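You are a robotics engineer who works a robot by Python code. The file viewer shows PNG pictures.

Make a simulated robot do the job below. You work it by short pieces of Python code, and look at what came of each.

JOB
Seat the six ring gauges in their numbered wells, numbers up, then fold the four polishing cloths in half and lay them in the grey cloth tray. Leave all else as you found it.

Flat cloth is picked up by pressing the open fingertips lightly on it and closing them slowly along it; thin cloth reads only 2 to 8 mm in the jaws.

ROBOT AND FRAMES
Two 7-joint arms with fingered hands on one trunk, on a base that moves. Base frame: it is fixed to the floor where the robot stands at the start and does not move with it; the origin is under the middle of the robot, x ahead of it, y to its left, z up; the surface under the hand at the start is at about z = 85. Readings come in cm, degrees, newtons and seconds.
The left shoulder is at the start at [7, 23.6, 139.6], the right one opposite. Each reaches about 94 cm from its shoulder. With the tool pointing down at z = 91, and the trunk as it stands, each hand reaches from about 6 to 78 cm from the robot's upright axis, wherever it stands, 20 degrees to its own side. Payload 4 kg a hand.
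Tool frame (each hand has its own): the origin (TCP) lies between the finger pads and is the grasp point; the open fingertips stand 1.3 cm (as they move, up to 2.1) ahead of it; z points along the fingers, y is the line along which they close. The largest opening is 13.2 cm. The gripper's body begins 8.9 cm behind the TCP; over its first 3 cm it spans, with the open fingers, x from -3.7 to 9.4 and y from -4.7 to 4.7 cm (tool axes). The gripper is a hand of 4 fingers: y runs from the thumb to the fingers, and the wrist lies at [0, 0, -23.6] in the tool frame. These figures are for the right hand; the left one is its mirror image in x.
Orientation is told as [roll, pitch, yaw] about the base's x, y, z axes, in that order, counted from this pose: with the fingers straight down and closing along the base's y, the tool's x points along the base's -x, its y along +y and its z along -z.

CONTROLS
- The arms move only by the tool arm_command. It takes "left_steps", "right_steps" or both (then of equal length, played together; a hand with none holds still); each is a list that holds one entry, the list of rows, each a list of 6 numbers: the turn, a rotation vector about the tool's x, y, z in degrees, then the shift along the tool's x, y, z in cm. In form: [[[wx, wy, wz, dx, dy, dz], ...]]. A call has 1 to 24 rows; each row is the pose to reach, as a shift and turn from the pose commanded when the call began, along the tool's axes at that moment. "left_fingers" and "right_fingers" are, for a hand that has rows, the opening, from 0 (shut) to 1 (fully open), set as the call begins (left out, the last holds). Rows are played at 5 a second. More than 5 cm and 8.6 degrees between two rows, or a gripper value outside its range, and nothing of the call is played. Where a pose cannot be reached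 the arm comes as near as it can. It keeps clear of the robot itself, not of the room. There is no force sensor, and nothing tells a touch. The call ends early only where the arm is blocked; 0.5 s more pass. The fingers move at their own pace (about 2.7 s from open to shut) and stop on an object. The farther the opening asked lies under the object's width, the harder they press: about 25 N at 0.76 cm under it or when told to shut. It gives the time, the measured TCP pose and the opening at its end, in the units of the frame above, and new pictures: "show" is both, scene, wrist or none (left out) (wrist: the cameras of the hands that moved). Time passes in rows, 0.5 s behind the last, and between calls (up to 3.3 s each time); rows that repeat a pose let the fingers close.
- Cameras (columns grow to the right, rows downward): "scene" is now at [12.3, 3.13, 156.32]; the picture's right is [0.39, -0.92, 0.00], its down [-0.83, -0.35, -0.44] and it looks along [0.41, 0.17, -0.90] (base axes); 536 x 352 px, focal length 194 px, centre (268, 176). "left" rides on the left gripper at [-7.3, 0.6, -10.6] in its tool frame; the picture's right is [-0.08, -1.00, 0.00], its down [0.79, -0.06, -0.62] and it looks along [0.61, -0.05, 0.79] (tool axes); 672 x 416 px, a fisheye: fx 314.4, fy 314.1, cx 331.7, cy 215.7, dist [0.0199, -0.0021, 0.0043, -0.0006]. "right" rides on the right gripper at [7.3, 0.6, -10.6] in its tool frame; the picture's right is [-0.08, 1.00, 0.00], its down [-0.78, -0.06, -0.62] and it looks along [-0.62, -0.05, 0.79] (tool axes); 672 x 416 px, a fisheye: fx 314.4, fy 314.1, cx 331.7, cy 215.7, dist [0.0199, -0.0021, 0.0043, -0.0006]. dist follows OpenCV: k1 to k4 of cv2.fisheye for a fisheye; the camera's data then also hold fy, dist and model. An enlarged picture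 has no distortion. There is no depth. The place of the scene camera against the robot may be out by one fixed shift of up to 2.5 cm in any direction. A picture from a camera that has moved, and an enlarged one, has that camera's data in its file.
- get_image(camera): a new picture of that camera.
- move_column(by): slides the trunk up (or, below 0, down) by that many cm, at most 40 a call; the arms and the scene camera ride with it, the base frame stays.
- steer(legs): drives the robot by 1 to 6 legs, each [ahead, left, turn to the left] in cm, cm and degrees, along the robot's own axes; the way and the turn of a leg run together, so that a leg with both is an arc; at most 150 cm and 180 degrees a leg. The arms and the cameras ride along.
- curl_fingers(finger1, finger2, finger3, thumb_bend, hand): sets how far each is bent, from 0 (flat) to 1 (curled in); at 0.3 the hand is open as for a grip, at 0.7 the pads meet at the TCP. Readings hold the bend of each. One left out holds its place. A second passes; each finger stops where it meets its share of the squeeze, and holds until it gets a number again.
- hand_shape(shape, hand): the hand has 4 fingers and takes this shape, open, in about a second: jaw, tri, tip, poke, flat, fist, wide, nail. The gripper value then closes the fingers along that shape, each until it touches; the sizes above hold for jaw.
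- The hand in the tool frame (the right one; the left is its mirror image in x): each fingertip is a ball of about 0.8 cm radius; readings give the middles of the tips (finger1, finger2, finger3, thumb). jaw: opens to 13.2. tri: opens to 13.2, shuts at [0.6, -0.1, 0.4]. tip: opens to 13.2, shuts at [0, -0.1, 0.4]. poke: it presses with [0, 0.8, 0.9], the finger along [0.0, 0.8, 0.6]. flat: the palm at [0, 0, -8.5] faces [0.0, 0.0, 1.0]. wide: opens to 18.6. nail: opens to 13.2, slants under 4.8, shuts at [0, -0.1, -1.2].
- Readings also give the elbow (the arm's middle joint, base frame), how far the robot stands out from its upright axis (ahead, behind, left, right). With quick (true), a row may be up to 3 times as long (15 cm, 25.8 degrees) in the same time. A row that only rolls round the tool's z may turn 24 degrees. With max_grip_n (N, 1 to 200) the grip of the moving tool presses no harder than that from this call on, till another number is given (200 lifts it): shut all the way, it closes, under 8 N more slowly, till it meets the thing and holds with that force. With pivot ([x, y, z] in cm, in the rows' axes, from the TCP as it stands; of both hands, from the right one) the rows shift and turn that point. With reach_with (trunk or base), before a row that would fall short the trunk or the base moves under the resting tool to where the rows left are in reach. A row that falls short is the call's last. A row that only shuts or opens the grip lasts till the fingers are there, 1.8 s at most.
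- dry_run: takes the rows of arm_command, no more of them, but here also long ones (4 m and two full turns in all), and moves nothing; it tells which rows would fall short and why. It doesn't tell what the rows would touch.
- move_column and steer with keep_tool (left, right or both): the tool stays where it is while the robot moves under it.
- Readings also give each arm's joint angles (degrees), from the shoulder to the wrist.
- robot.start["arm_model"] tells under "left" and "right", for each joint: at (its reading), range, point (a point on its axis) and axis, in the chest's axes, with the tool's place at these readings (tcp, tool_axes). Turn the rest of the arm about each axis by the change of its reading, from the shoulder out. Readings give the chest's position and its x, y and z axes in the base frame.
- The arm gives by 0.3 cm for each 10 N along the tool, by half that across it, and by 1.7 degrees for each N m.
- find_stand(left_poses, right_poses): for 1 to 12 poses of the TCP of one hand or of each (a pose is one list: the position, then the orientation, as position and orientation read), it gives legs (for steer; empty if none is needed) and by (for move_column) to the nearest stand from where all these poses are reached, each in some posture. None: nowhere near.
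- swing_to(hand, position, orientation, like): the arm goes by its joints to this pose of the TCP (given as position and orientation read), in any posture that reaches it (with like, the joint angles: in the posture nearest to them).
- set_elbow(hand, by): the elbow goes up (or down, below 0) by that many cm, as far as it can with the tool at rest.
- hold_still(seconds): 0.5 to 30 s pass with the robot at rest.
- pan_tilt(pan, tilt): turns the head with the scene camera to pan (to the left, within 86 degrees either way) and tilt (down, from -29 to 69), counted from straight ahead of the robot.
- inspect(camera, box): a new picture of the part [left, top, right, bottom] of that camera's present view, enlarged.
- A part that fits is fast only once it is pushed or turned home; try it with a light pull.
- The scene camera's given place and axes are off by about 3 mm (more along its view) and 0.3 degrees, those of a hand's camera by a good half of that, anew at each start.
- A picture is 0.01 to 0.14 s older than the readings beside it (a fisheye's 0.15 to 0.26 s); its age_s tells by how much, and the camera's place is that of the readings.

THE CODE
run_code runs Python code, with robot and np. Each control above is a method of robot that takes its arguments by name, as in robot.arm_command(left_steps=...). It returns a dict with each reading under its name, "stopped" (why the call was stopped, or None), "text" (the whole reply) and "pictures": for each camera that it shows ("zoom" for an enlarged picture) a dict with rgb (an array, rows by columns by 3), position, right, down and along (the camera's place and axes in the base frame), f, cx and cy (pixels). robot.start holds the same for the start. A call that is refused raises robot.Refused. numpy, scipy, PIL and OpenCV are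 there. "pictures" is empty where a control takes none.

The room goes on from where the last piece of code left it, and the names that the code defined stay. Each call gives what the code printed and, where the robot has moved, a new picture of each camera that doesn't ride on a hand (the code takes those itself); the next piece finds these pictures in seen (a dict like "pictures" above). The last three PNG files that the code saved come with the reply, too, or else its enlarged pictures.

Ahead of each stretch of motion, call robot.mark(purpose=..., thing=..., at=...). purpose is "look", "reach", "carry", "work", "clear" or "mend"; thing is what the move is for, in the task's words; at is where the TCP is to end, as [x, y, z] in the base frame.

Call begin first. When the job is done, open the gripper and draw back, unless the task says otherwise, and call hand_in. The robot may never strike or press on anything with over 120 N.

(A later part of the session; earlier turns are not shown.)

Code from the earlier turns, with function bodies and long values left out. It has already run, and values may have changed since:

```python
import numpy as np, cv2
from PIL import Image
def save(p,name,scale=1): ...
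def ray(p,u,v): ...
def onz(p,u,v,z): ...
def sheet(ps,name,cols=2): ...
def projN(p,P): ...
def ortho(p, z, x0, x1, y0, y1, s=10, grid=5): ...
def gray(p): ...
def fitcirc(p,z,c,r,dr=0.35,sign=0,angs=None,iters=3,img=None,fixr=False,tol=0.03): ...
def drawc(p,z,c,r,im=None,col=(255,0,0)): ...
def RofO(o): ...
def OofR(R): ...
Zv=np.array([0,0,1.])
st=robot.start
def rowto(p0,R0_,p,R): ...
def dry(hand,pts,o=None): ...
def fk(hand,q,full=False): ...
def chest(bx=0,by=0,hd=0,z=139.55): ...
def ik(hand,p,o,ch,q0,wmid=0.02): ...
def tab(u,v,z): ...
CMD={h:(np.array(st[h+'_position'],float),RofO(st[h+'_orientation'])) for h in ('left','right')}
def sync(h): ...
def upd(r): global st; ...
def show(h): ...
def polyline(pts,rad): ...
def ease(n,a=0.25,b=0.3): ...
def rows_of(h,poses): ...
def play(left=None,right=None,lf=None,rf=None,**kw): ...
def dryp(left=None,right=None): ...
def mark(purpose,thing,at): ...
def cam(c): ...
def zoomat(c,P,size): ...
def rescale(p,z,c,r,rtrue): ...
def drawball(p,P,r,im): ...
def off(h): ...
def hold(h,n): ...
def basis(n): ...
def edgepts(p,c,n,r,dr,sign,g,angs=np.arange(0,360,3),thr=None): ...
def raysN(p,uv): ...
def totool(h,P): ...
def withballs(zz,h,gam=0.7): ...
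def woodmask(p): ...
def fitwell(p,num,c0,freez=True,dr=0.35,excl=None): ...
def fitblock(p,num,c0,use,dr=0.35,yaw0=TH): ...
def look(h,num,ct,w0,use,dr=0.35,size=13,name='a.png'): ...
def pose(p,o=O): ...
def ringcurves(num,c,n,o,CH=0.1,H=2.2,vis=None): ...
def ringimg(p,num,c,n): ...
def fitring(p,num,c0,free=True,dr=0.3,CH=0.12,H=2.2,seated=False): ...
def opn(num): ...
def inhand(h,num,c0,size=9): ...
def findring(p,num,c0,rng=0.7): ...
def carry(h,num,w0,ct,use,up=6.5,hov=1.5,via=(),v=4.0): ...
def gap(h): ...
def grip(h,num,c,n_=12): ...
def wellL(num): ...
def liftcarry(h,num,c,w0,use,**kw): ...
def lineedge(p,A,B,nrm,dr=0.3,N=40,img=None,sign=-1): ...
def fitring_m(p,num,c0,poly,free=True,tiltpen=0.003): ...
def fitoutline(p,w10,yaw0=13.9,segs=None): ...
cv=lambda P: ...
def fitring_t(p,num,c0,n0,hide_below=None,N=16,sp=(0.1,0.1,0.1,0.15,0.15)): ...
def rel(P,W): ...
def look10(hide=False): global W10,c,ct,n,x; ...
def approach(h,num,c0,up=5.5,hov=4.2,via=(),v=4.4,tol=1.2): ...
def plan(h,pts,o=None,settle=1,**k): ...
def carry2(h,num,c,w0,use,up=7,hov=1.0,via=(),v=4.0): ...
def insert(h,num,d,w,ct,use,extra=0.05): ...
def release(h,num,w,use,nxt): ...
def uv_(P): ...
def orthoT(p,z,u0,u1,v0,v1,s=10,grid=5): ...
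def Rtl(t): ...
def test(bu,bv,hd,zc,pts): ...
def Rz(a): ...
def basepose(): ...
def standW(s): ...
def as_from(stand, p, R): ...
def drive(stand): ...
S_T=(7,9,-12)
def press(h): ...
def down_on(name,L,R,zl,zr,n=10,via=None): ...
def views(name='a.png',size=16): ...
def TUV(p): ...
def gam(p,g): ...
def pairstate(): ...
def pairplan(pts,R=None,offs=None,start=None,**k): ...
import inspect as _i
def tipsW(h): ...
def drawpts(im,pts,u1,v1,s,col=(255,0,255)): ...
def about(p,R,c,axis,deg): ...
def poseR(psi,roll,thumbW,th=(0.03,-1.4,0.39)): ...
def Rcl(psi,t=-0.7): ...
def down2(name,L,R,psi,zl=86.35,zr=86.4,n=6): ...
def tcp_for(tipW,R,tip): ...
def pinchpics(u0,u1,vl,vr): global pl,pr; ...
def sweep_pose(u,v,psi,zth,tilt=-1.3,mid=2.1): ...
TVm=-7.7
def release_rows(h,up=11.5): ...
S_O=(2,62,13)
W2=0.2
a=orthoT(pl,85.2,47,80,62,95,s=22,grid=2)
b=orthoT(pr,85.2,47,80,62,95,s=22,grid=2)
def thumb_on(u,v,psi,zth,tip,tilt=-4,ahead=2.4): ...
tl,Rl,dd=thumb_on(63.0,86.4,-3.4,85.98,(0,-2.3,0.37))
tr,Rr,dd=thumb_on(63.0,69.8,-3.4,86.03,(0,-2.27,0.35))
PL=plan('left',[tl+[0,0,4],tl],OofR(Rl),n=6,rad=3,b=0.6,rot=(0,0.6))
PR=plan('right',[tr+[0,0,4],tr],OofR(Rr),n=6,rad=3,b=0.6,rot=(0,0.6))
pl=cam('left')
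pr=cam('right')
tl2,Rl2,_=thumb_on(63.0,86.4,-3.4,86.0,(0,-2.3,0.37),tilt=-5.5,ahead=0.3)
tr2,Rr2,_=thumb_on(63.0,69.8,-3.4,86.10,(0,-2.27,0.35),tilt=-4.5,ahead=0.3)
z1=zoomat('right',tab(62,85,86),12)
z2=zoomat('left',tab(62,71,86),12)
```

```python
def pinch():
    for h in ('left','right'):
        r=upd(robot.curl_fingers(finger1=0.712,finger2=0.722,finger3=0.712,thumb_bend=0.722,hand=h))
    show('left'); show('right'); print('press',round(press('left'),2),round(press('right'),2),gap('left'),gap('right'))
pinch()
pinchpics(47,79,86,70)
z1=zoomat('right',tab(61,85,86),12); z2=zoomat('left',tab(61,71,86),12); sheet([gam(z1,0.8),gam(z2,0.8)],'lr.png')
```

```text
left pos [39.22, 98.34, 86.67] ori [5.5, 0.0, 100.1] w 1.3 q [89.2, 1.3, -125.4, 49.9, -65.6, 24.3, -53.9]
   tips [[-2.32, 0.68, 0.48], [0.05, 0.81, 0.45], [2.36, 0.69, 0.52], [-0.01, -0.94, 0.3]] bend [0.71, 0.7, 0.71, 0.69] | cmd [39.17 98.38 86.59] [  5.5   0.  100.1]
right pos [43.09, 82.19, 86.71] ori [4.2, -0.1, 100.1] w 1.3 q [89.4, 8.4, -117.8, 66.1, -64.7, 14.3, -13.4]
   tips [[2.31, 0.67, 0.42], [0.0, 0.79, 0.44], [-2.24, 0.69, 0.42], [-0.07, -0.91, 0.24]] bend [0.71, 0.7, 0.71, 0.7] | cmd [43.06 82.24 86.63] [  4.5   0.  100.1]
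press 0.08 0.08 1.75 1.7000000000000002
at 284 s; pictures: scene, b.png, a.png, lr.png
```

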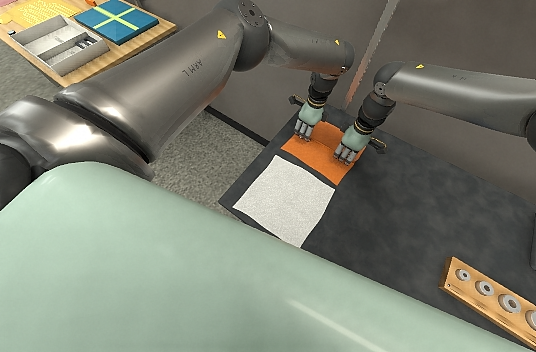

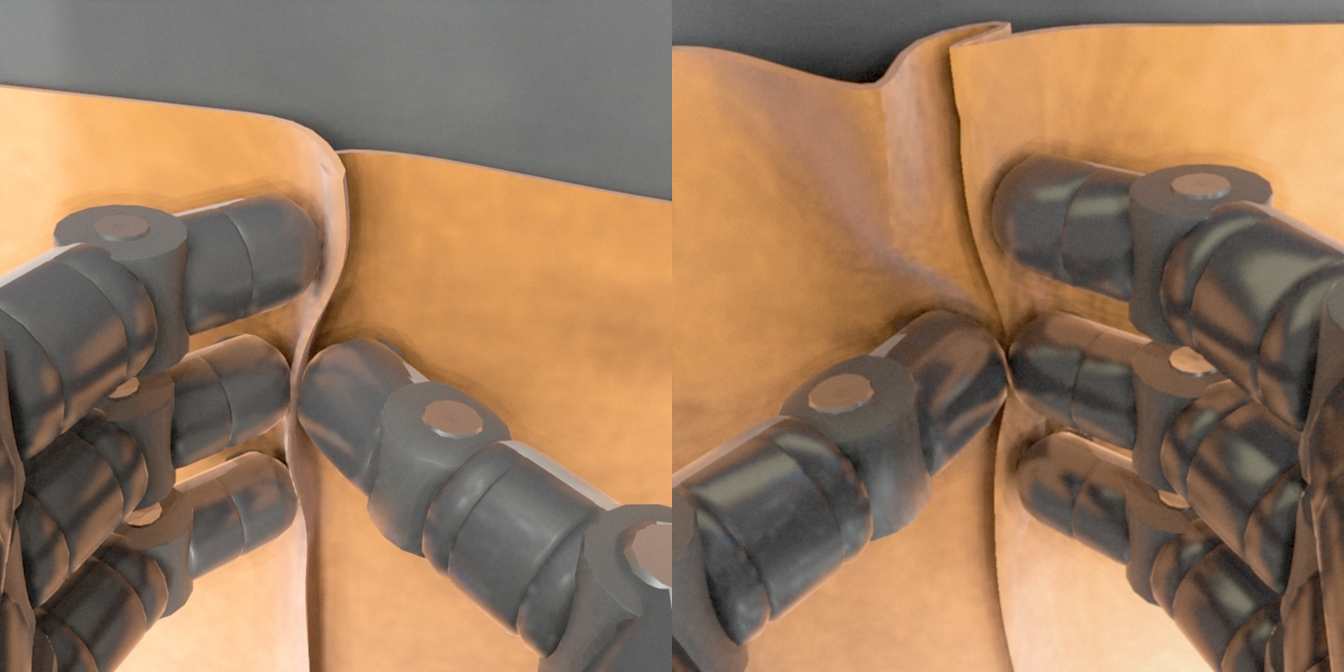

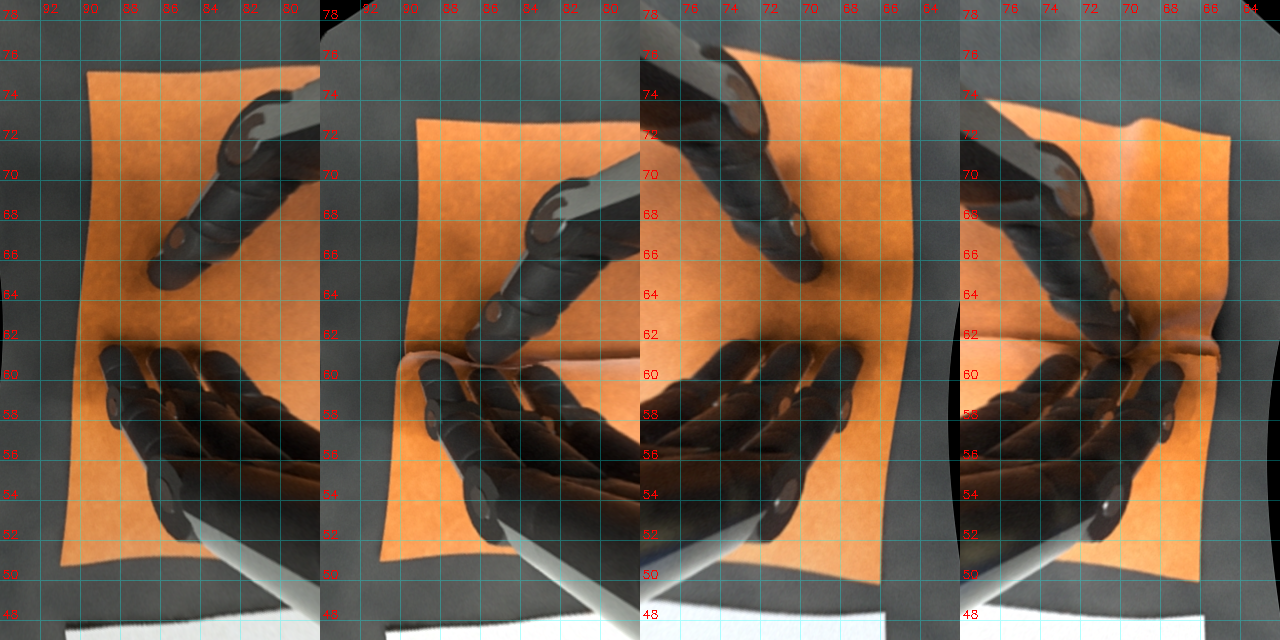

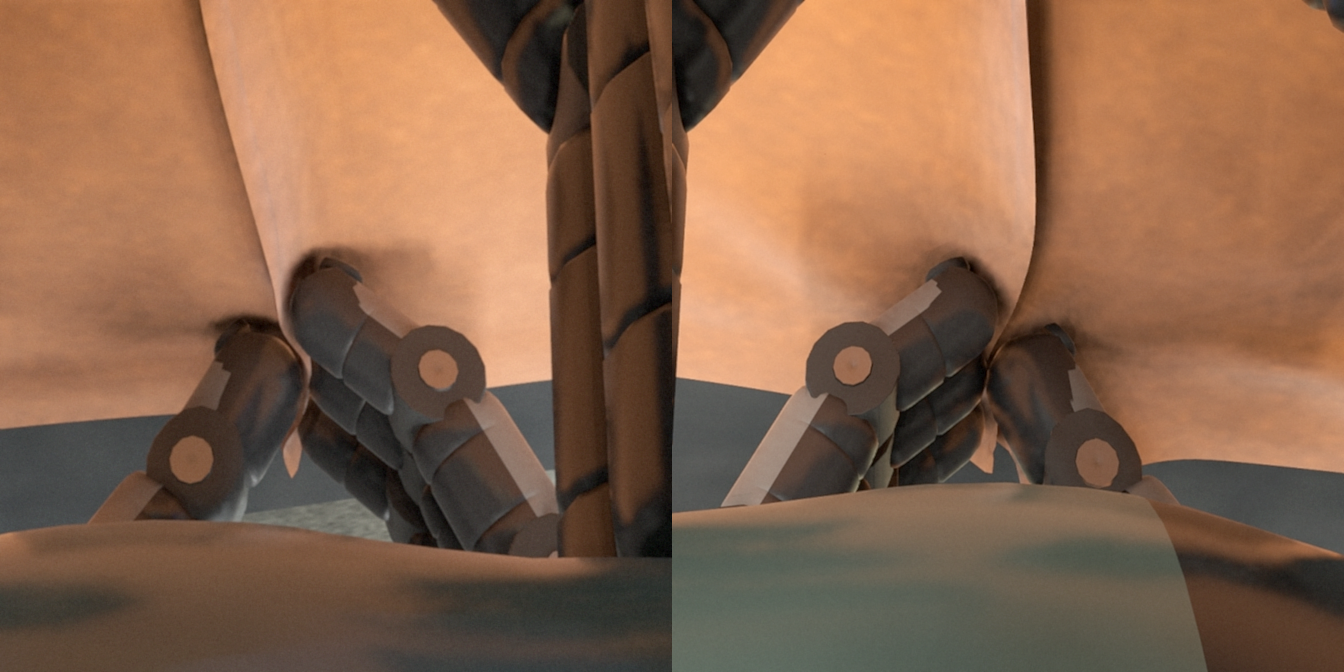

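```python
z1=robot.inspect(camera='right',box=[290,150,370,230])['pictures']['zoom']; z2=zoomat('left',np.array(st['right_position'])-[0,0,0.4],5)
z3=robot.inspect(camera='left',box=[290,150,370,230])['pictures']['zoom']; z4=zoomat('right',np.array(st['left_position'])-[0,0,0.4],5)
sheet([gam(z1,0.6),gam(z2,0.6)],'a.png'); sheet([gam(z3,0.6),gam(z4,0.6)],'b.png')
```

```text
at 284 s; pictures: a.png, b.png
```

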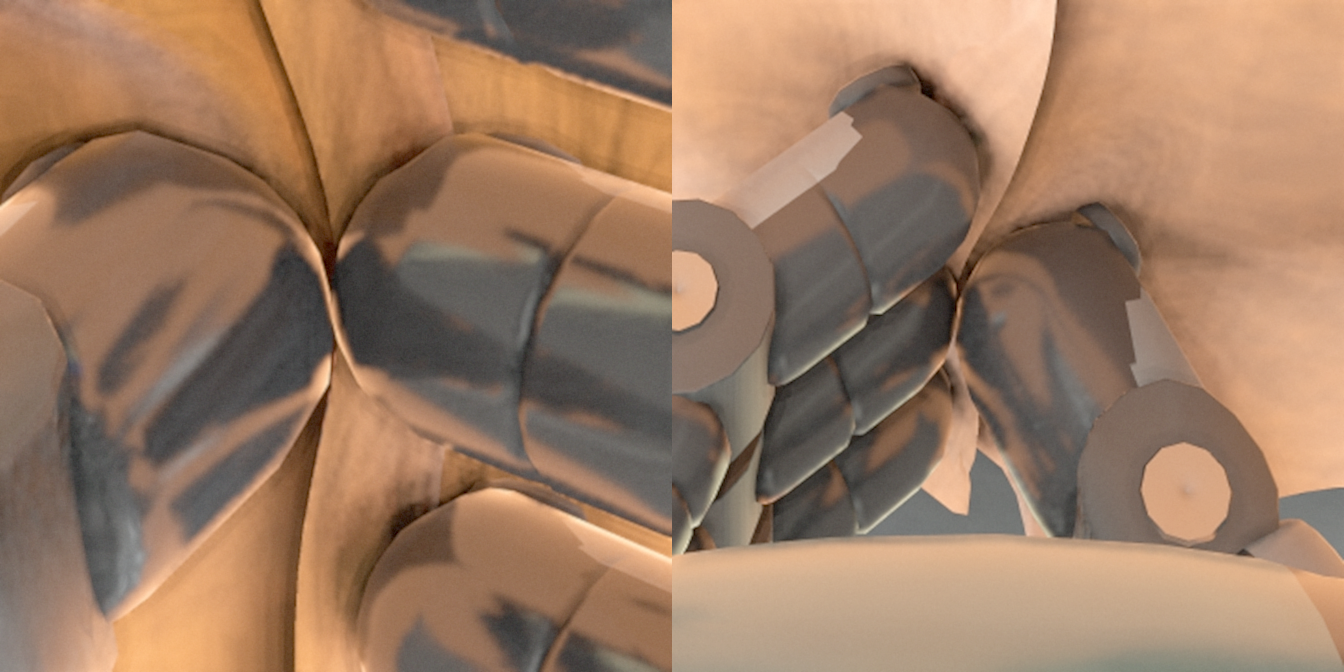

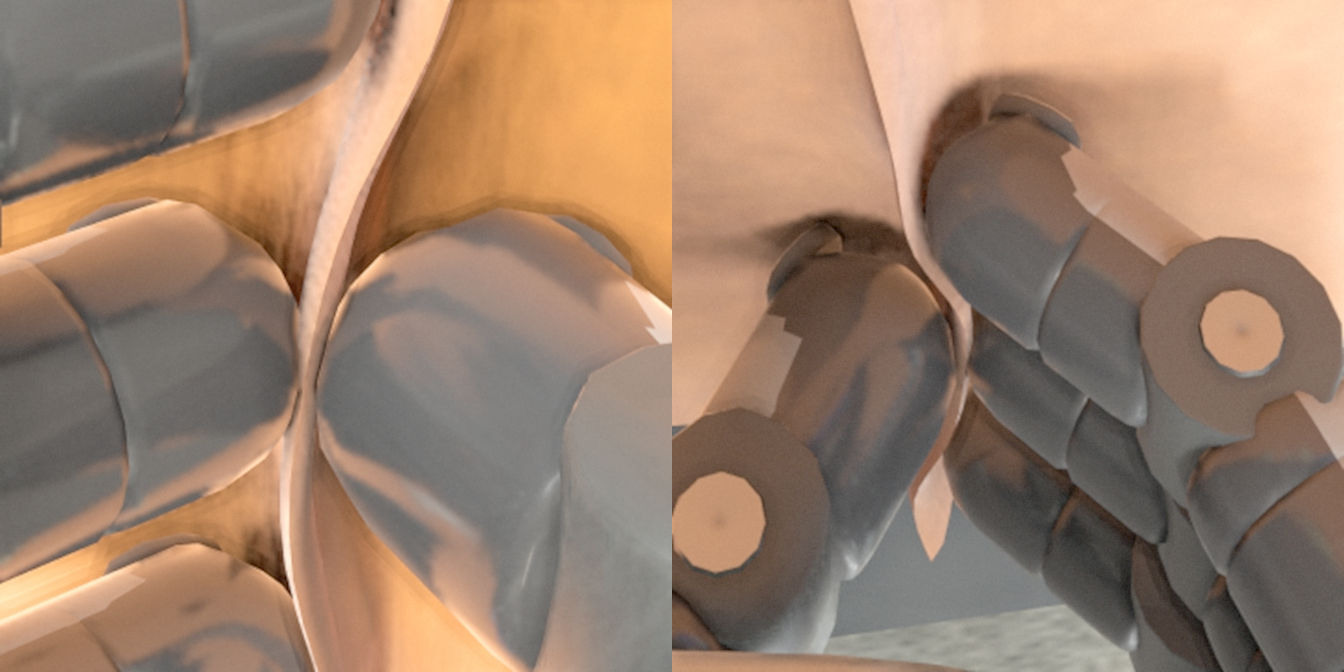

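```python
mark('mend','orange polishing cloth',CMD['right'][0]-1.3*dd)
r=upd(robot.curl_fingers(finger1=0.63,finger2=0.63,finger3=0.63,thumb_bend=0.70,hand='right')); show('right')
p_,R_=CMD['right']
r=play(right=plan('right',[p_-1.35*dd-[0,0,0.07]],n=3)); show('right'); print('press',round(press('left'),2),round(press('right'),2))
pinchpics(47,79,86,70)
z2=zoomat('left',np.array(st['right_position'])-[0,0,0.4],7); z1=robot.inspect(camera='right',box=[270,110,400,240])['pictures']['zoom']; sheet([gam(z1,0.6),gam(z2,0.6)],'lr.png')
```

```text
right pos [43.1, 82.19, 86.68] ori [4.2, -0.1, 100.1] w 2.19 q [89.4, 8.4, -117.8, 66.1, -64.7, 14.3, -13.4]
   tips [[2.24, 1.93, 0.6], [0.04, 1.92, 0.49], [-2.23, 1.88, 0.47], [-0.07, -0.91, 0.24]] bend [0.63, 0.63, 0.63, 0.69] | cmd [43.06 82.24 86.63] [  4.5   0.  100.1]
right pos [42.0, 81.96, 86.74] ori [3.9, -0.2, 100.0] w 2.35 q [89.5, 9.6, -116.9, 69.8, -64.8, 12.2, -11.2]
   tips [[2.24, 1.93, 0.6], [0.04, 1.92, 0.49], [-2.23, 1.88, 0.47], [0.0, -1.14, 0.43]] bend [0.63, 0.63, 0.63, 0.69] | cmd [41.73 82.   86.56] [  4.5   0.  100.1]
press 0.06 0.18
at 286 s; pictures: scene, b.png, a.png, lr.png
```

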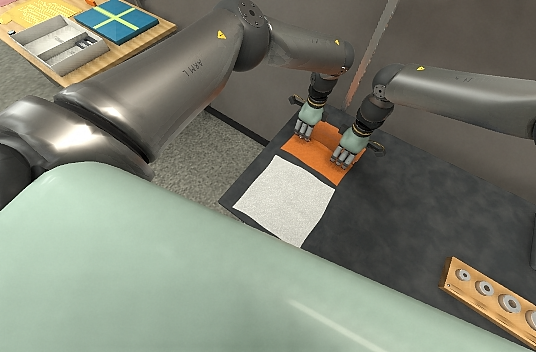

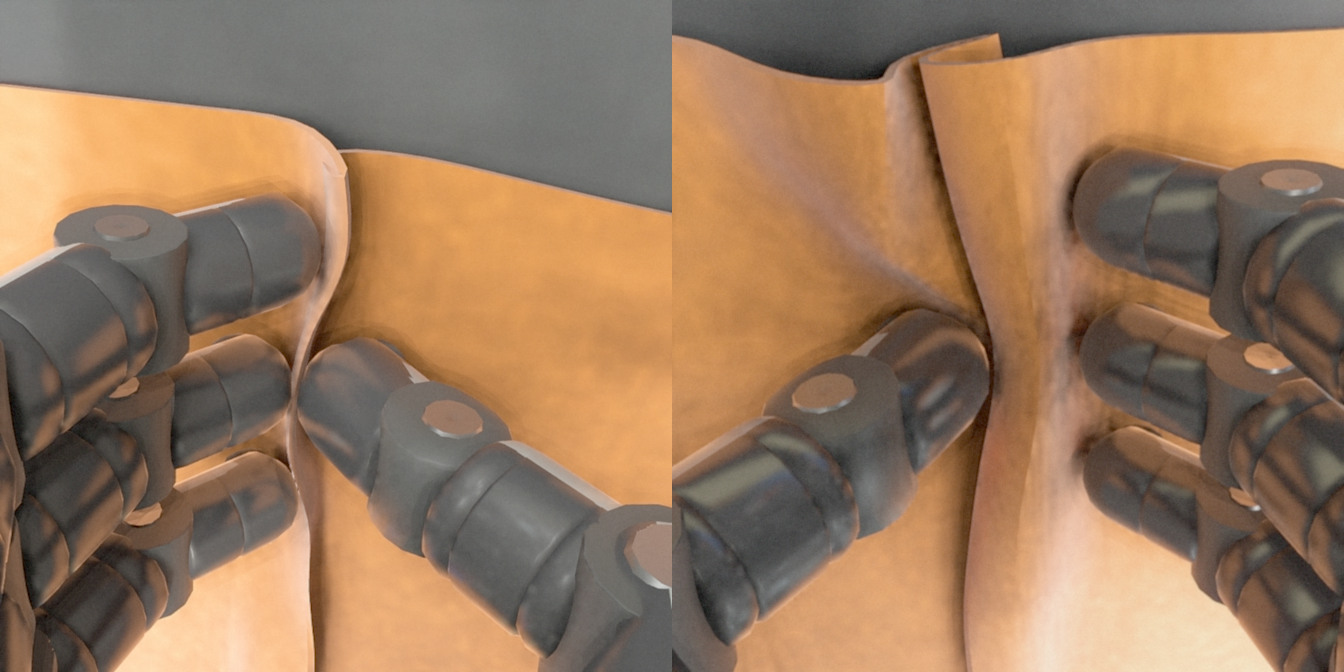

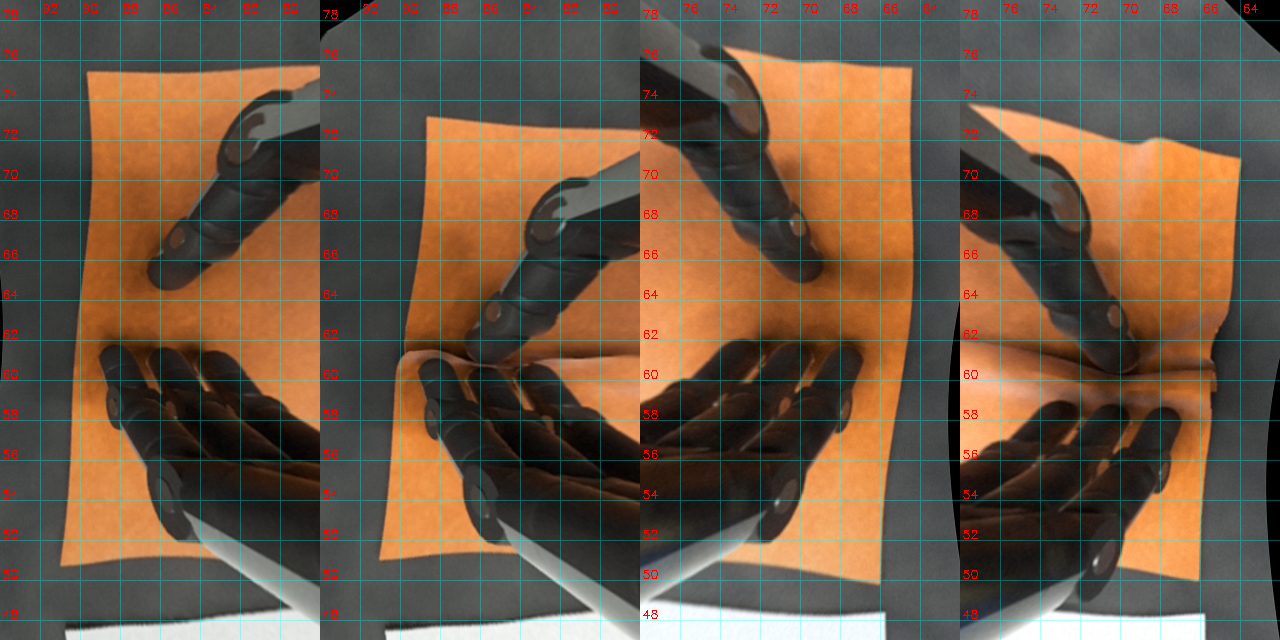

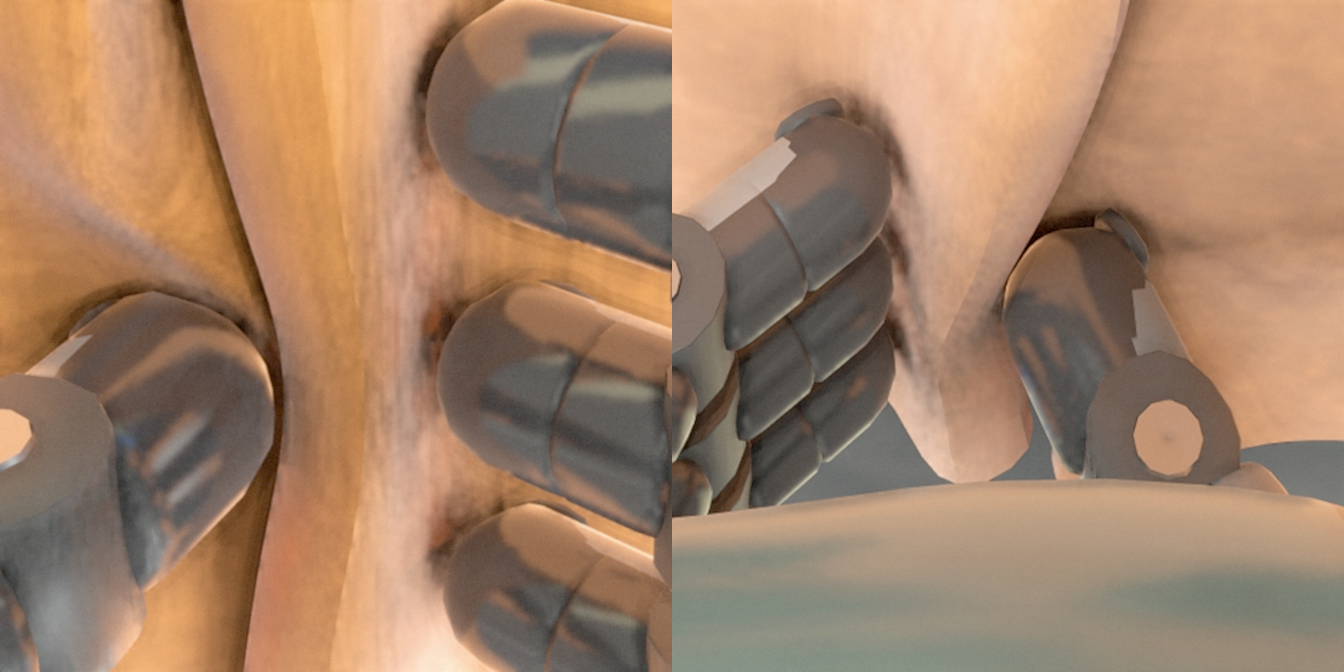

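```python
mark('work','orange polishing cloth',CMD['right'][0])
r=upd(robot.curl_fingers(finger1=0.712,finger2=0.722,finger3=0.712,thumb_bend=0.722,hand='right')); show('right'); print('press',round(press('left'),2),round(press('right'),2),gap('left'),gap('right'))
pinchpics(47,79,86,70)
z2=zoomat('left',np.array(st['right_position'])-[0,0,0.4],5); z1=robot.inspect(camera='right',box=[280,130,380,230])['pictures']['zoom']; sheet([gam(z1,0.6),gam(z2,0.6)],'lr.png')
```

```text
right pos [41.79, 81.94, 86.62] ori [4.2, -0.1, 100.1] w 1.27 q [89.4, 9.6, -116.9, 69.8, -64.8, 12.4, -11.3]
   tips [[2.26, 0.56, 0.43], [0.08, 0.92, 0.5], [-2.28, 0.69, 0.48], [-0.05, -0.87, 0.31]] bend [0.71, 0.7, 0.71, 0.7] | cmd [41.73 82.   86.56] [  4.5   0.  100.1]
press 0.08 0.06 1.75 1.79
at 287 s; pictures: scene, b.png, a.png, lr.png
```

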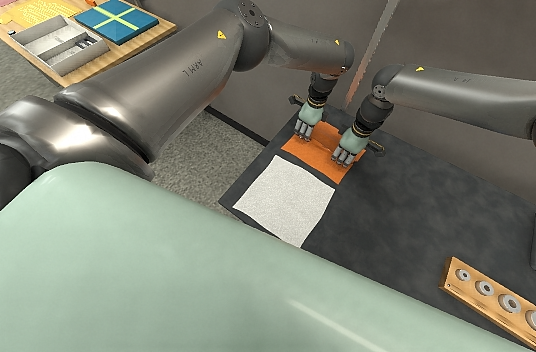

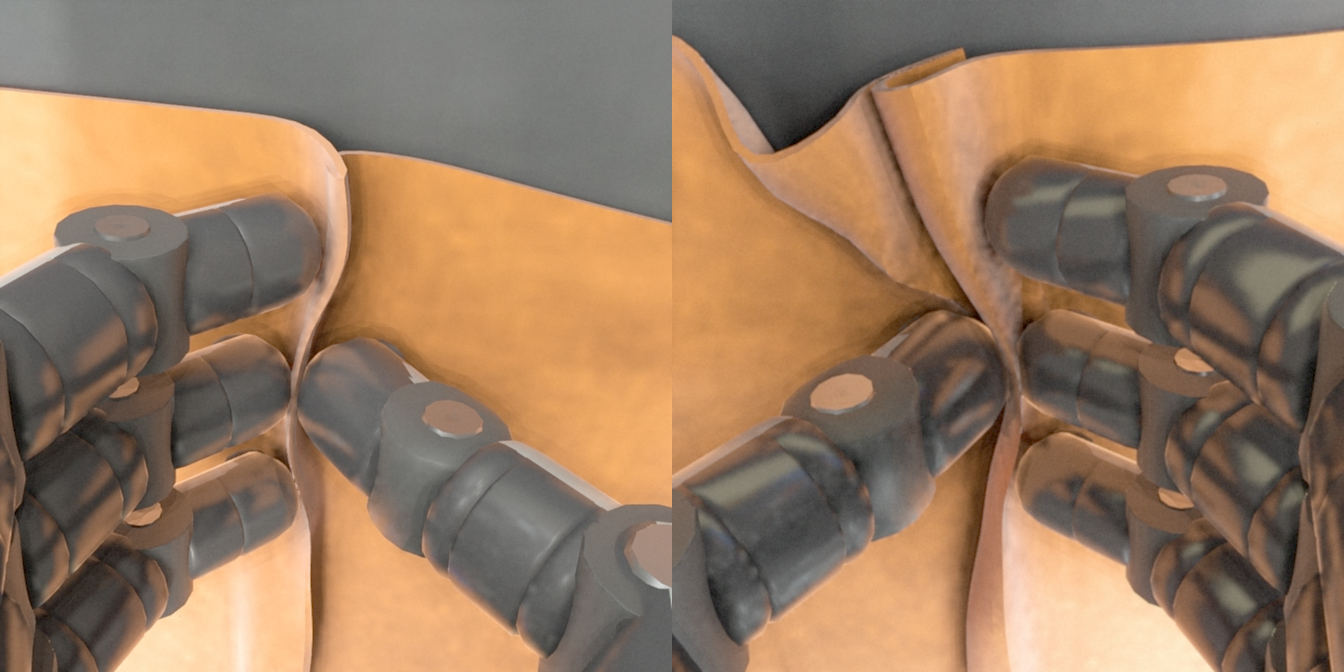

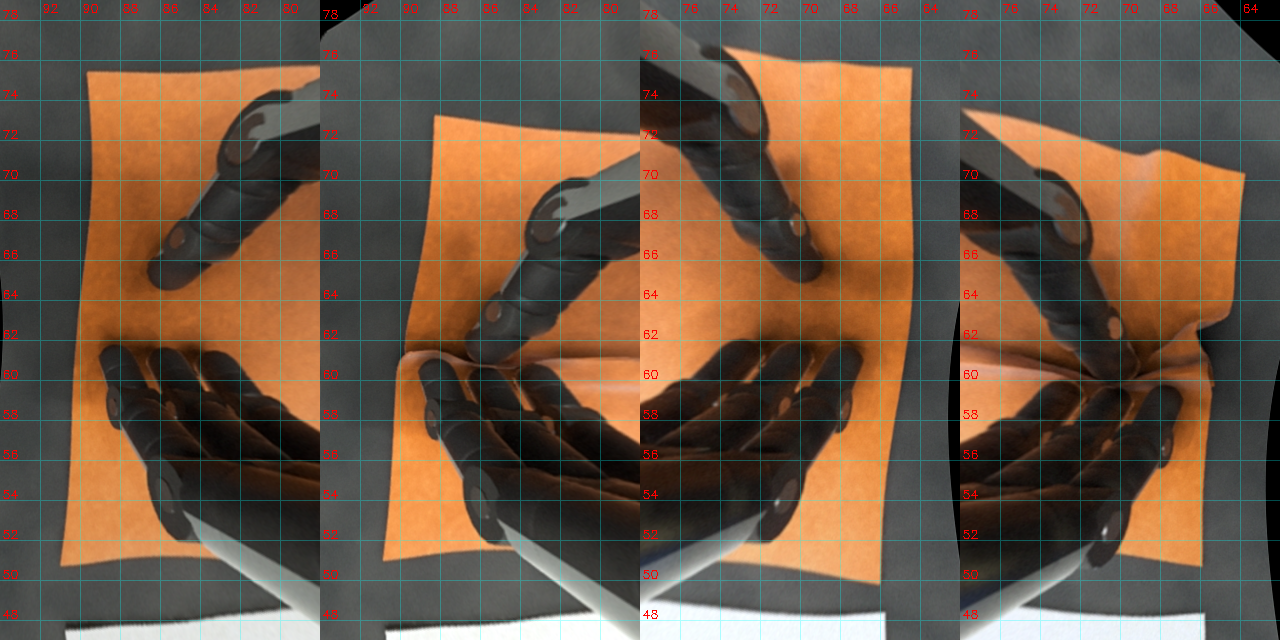

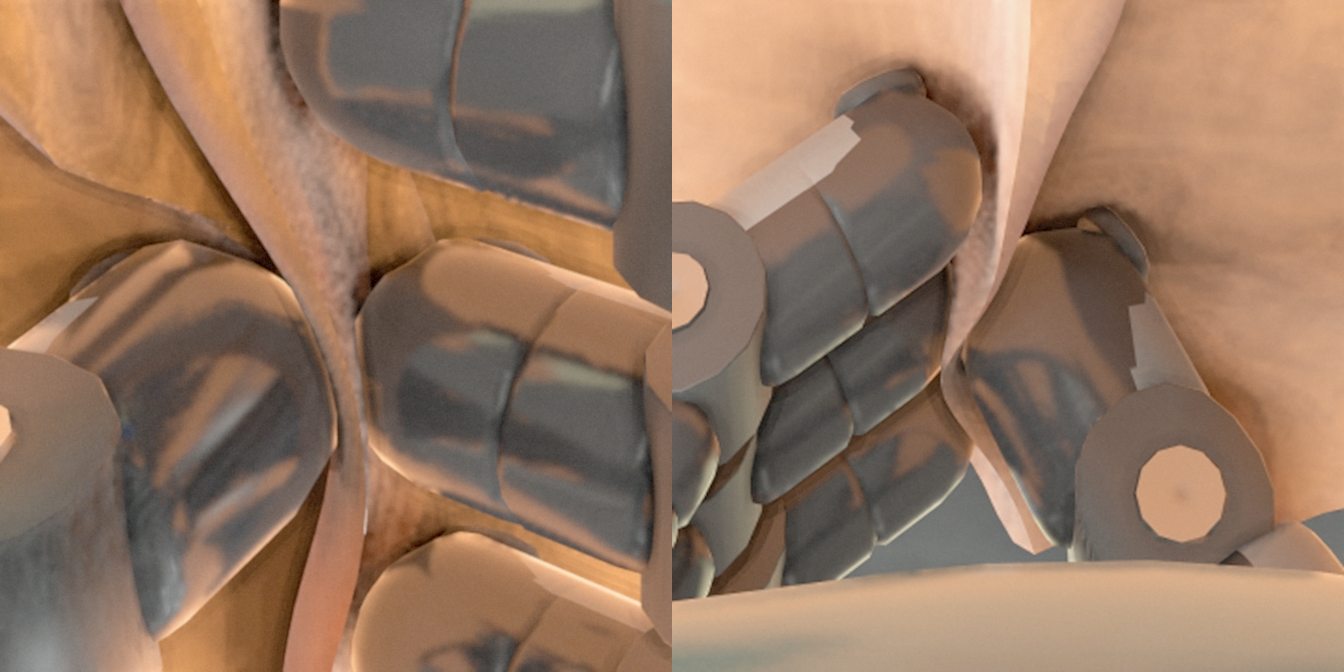

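```python
def lift_for_tray(name,sep=8.3,u=77.6,z=104.5,tilt=20):
    tL,RL=as_from(S_T,tab(u-0.3,TVm+sep,z),Rtl(tilt)); tR,RR_=as_from(S_T,tab(u+0.3,TVm-sep,z),Rtl(tilt))
    k=dict(rad=7,a=0.35,b=0.25,rot=(0.25,1))
    n=max(len(plan(h,[CMD[h][0]+[0,0,14],t],OofR(R),v=3.2,settle=0,**k)) for h,t,R in (('left',tL,RL),('right',tR,RR_)))
    PL=plan('left',[CMD['left'][0]+[0,0,14],tL],OofR(RL),n=n,**k); PR=plan('right',[CMD['right'][0]+[0,0,14],tR],OofR(RR_),n=n,**k)
    # keep the hands' distance steady on the way
    d0=np.linalg.norm(CMD['left'][0]-CMD['right'][0]); d1=np.linalg.norm(tL-tR); out=[[],[]]
    s=np.linspace(0,1,len(PL))
    for (a,Ra),(b,Rb),s_ in zip(PL,PR,s):
        m=(a+b)/2; e=(a-b)/np.linalg.norm(a-b); d=d0+(d1-d0)*s_
        out[0].append((m+e*d/2,Ra)); out[1].append((m-e*d/2,Rb))
    print('sep',round(d0,2),round(d1,2),'rows',len(PL),uv_(tL),uv_(tR))
    return out
TVm=-7.3
PL,PR=lift_for_tray('orange',sep=8.25)
print(np.round([uv_(p) for p,R in PL],1).tolist()); print(np.round([uv_(p) for p,R in PR],1).tolist())
dryp(PL,PR)
```

```text
sep 16.57 16.51 rows 14 [ 68.8  85.9 104.5] [ 76.3  71.2 104.5]
[[61.0, 86.5, 87.1], [61.0, 86.5, 88.0], [61.0, 86.5, 89.3], [61.0, 86.5, 91.1], [61.0, 86.4, 93.3], [61.2, 86.4, 95.5], [61.6, 86.5, 97.7], [62.5, 86.4, 99.8], [63.9, 86.4, 101.5], [65.7, 86.2, 102.9], [67.2, 86.1, 103.7], [68.3, 86.0, 104.2], [68.8, 85.9, 104.5], [68.8, 85.9, 104.5]]
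[[59.7, 70.0, 87.2], [59.7, 70.0, 88.5], [59.7, 70.0, 90.3], [59.7, 70.0, 92.7], [59.9, 70.1, 95.7], [61.0, 70.2, 98.5], [63.0, 70.2, 100.7], [65.8, 70.4, 102.0], [68.8, 70.6, 102.7], [71.7, 70.8, 103.4], [74.0, 71.0, 104.0], [75.6, 71.1, 104.3], [76.3, 71.2, 104.5], [76.3, 71.2, 104.5]]
14 rows: every row is in reach
left fingertips at the last pose, as now bent (base frame): [[45.1, 101.0, 103.8], [46.4, 99.1, 103.8], [48.0, 97.4, 103.8], [47.6, 100.1, 104.6]]
right fingertips at the last pose, as now bent (base frame): [[58.7, 85.0, 104.0], [57.0, 86.6, 103.8], [55.8, 88.6, 103.8], [58.3, 87.7, 104.6]]
at 287 s; pictures: scene
```

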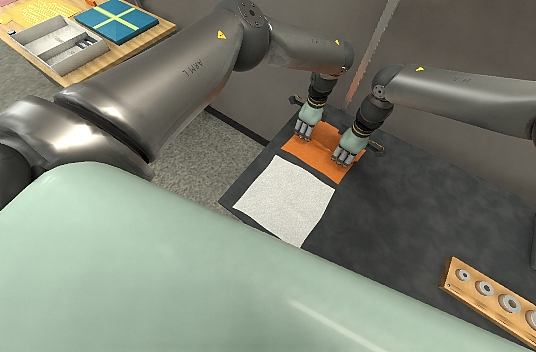

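```python
ps=cam('scene'); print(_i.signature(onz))
for px in ((240,122),(262,138)):
    try: print(uv_(onz(ps,px,0)))
    except Exception: print(uv_(onz(ps,px[0],px[1],0)))
def pair_to(tL,tR,RL,RR_,via,v=3.2,**k):
    a0,b0=CMD['left'][0],CMD['right'][0]; m0=(a0+b0)/2; m1=(tL+tR)/2
    M=plan('left',via+[m1],OofR(RL),start=(m0,CMD['left'][1]),v=v,settle=0,**k); n=len(M)
    M2=plan('right',via+[m1],OofR(RR_),start=(m0,CMD['right'][1]),n=n,settle=0,**k)
    rot=k.get('rot',(0,1)); s=np.clip((ease(n,k.get('a',.25),k.get('b',.3))-rot[0])/(rot[1]-rot[0]),0,1)
    e0,e1=a0-b0,tL-tR; d0,d1=np.linalg.norm(e0),np.linalg.norm(e1); A,B=[],[]
    for (m,Ra),(_,Rb),s_ in zip(M,M2,s):
        e=e0+(e1-e0)*s_; e*=(d0+(d1-d0)*s_)/np.linalg.norm(e)
        A.append((m+e/2,Ra)); B.append((m-e/2,Rb))
    return A+[A[-1]],B+[B[-1]]
def lift_for_tray(sep=8.3,u=77.6,z=104.5,tilt=20):
    tL,RL=as_from(S_T,tab(u-0.3,TVm+sep,z),Rtl(tilt)); tR,RR_=as_from(S_T,tab(u+0.3,TVm-sep,z),Rtl(tilt))
    m0=(CMD['left'][0]+CMD['right'][0])/2
    return pair_to(tL,tR,RL,RR_,[m0+[0,0,14]],rad=7,a=0.35,b=0.25,rot=(0.25,1))
PL,PR=lift_for_tray(sep=8.25,u=76)
print(np.round([uv_(p) for p,R in PL],1).tolist()); print(np.round([uv_(p) for p,R in PR],1).tolist())
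dryp(PL,PR); save(ps,'s.png',2)
```

```text
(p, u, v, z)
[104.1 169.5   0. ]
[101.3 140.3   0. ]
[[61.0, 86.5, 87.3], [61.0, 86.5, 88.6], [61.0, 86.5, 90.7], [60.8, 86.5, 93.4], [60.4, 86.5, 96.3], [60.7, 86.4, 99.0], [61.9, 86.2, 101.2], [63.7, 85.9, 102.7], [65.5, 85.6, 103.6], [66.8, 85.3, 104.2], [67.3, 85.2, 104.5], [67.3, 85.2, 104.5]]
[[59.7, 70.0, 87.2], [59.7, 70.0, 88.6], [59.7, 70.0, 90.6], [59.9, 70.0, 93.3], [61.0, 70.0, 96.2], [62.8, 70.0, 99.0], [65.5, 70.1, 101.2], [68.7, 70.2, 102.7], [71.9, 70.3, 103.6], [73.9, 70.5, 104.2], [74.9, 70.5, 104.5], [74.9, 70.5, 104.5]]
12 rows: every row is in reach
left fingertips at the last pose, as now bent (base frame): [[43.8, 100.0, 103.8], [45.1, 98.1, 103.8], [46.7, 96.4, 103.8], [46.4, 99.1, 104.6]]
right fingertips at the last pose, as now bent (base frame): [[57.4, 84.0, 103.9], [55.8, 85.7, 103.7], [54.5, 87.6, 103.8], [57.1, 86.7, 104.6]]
at 287 s; pictures: scene, s.png
```

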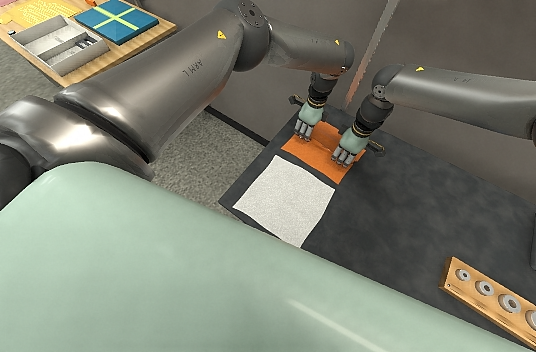

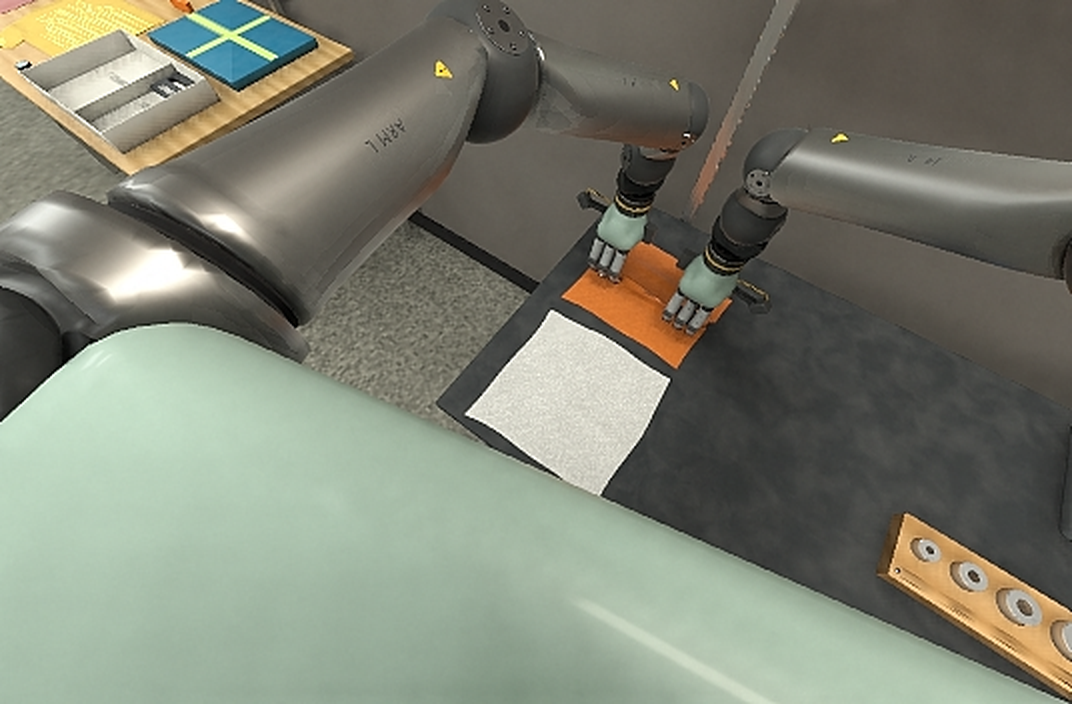

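```python
PL,PR=lift_for_tray(sep=8.3,u=77.8)
mark('carry','orange polishing cloth',tab(67,TVm+8.3,89.5))
r=play(left=PL,right=PR); show('left'); show('right'); print(gap('left'),gap('right'))
pl=cam('left'); pr=cam('right'); sheet([pl,pr],'lr.png')
z=zoomat('scene',(CMD['left'][0]+CMD['right'][0])/2-[0,0,6],36); save(z,'a.png',1.5)
```

```text
left pos [46.99, 99.68, 104.59] ori [-19.9, -0.1, 128.7] w 1.27 q [104.5, 8.5, -111.3, 69.1, -71.1, 0.9, -16.7]
   tips [[-2.32, 0.68, 0.48], [0.05, 0.81, 0.45], [2.34, 0.58, 0.37], [-0.01, -0.94, 0.3]] bend [0.71, 0.7, 0.71, 0.69] | cmd [ 46.97  99.75 104.5 ] [-20.    0.  128.6]
right pos [57.83, 87.15, 104.51] ori [-20.0, 0.0, 128.4] w 1.24 q [106.4, 11.7, -119.3, 64.8, -57.7, 11.3, -44.1]
   tips [[2.26, 0.56, 0.43], [0.08, 0.92, 0.5], [-2.31, 0.72, 0.43], [-0.05, -0.87, 0.31]] bend [0.71, 0.7, 0.71, 0.7] | cmd [ 57.79  87.15 104.5 ] [-20.    0.  128.6]
1.75 1.79
at 291 s; pictures: scene, lr.png, a.png
```

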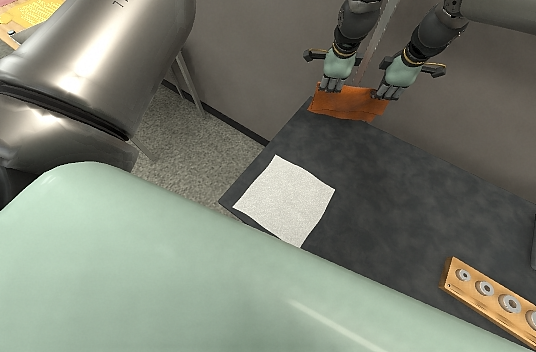

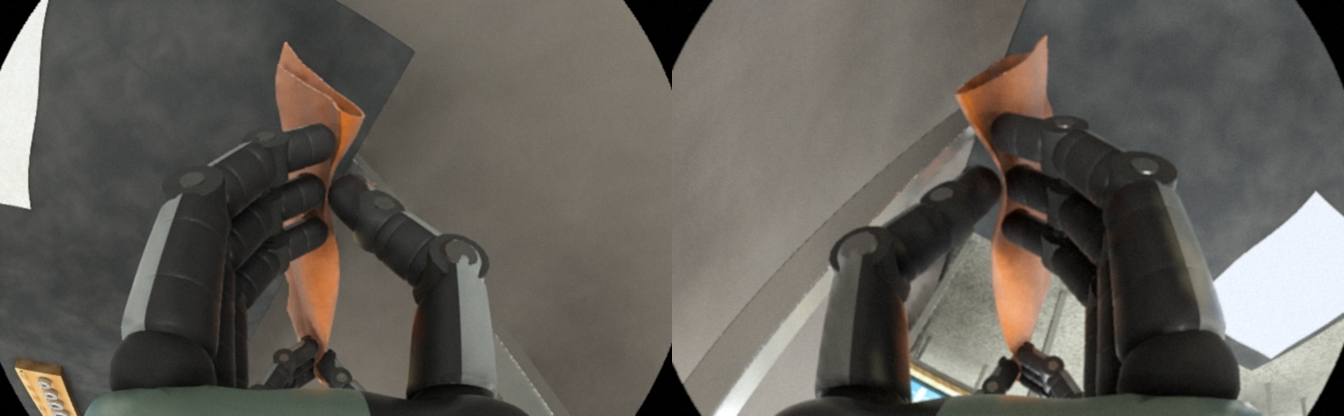

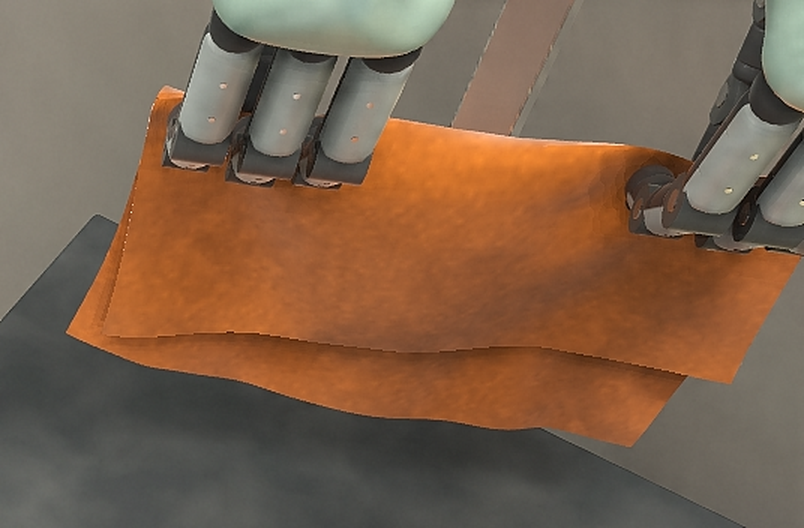

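```python
def onplane(p,px,P0,nrm):
    d=ray(p,*px); t=(P0-p['position'])@nrm/(d@nrm); return p['position']+t*d
A_,B_=np.array(st['left_position']),np.array(st['right_position']); e_=(A_-B_)/np.linalg.norm(A_-B_); nrm=np.cross(e_,Zv); M_=(A_+B_)/2
def loc(P): return np.round([(P-M_)@e_,(P-M_)@nrm,P[2]-M_[2]],1)
for nm,px in (('NL',(104,335)),('FL',(67,332)),('NR',(731,383)),('FR',(632,446)),('topL',(160,88)),('Nmid',(400,351)),('Fmid',(370,417))):
    print(nm,loc(onplane(z,(px[0]/1.5,px[1]/1.5),M_,nrm)))
zl_=robot.inspect(camera='left',box=[230,20,410,200])['pictures']['zoom']; zr_=robot.inspect(camera='right',box=[250,20,430,200])['pictures']['zoom']
sheet([gam(zl_,0.6),gam(zr_,0.6)],'b.png')
zl2=robot.inspect(camera='left',box=[230,220,410,400])['pictures']['zoom']; zr2=robot.inspect(camera='right',box=[250,220,430,400])['pictures']['zoom']
sheet([gam(zl2,0.6),gam(zr2,0.6)],'a.png')
```

```text
NL [ 10.7   0.  -11.2]
FL [ 12.2  -0.  -11.2]
NR [-14.5  -0.  -10. ]
FR [-12.5   0.  -14. ]
topL [11.1  0.   0.7]
Nmid [ -1.3  -0.  -10.2]
Fmid [ -1.4   0.  -14.1]
at 293 s; pictures: b.png, a.png
```

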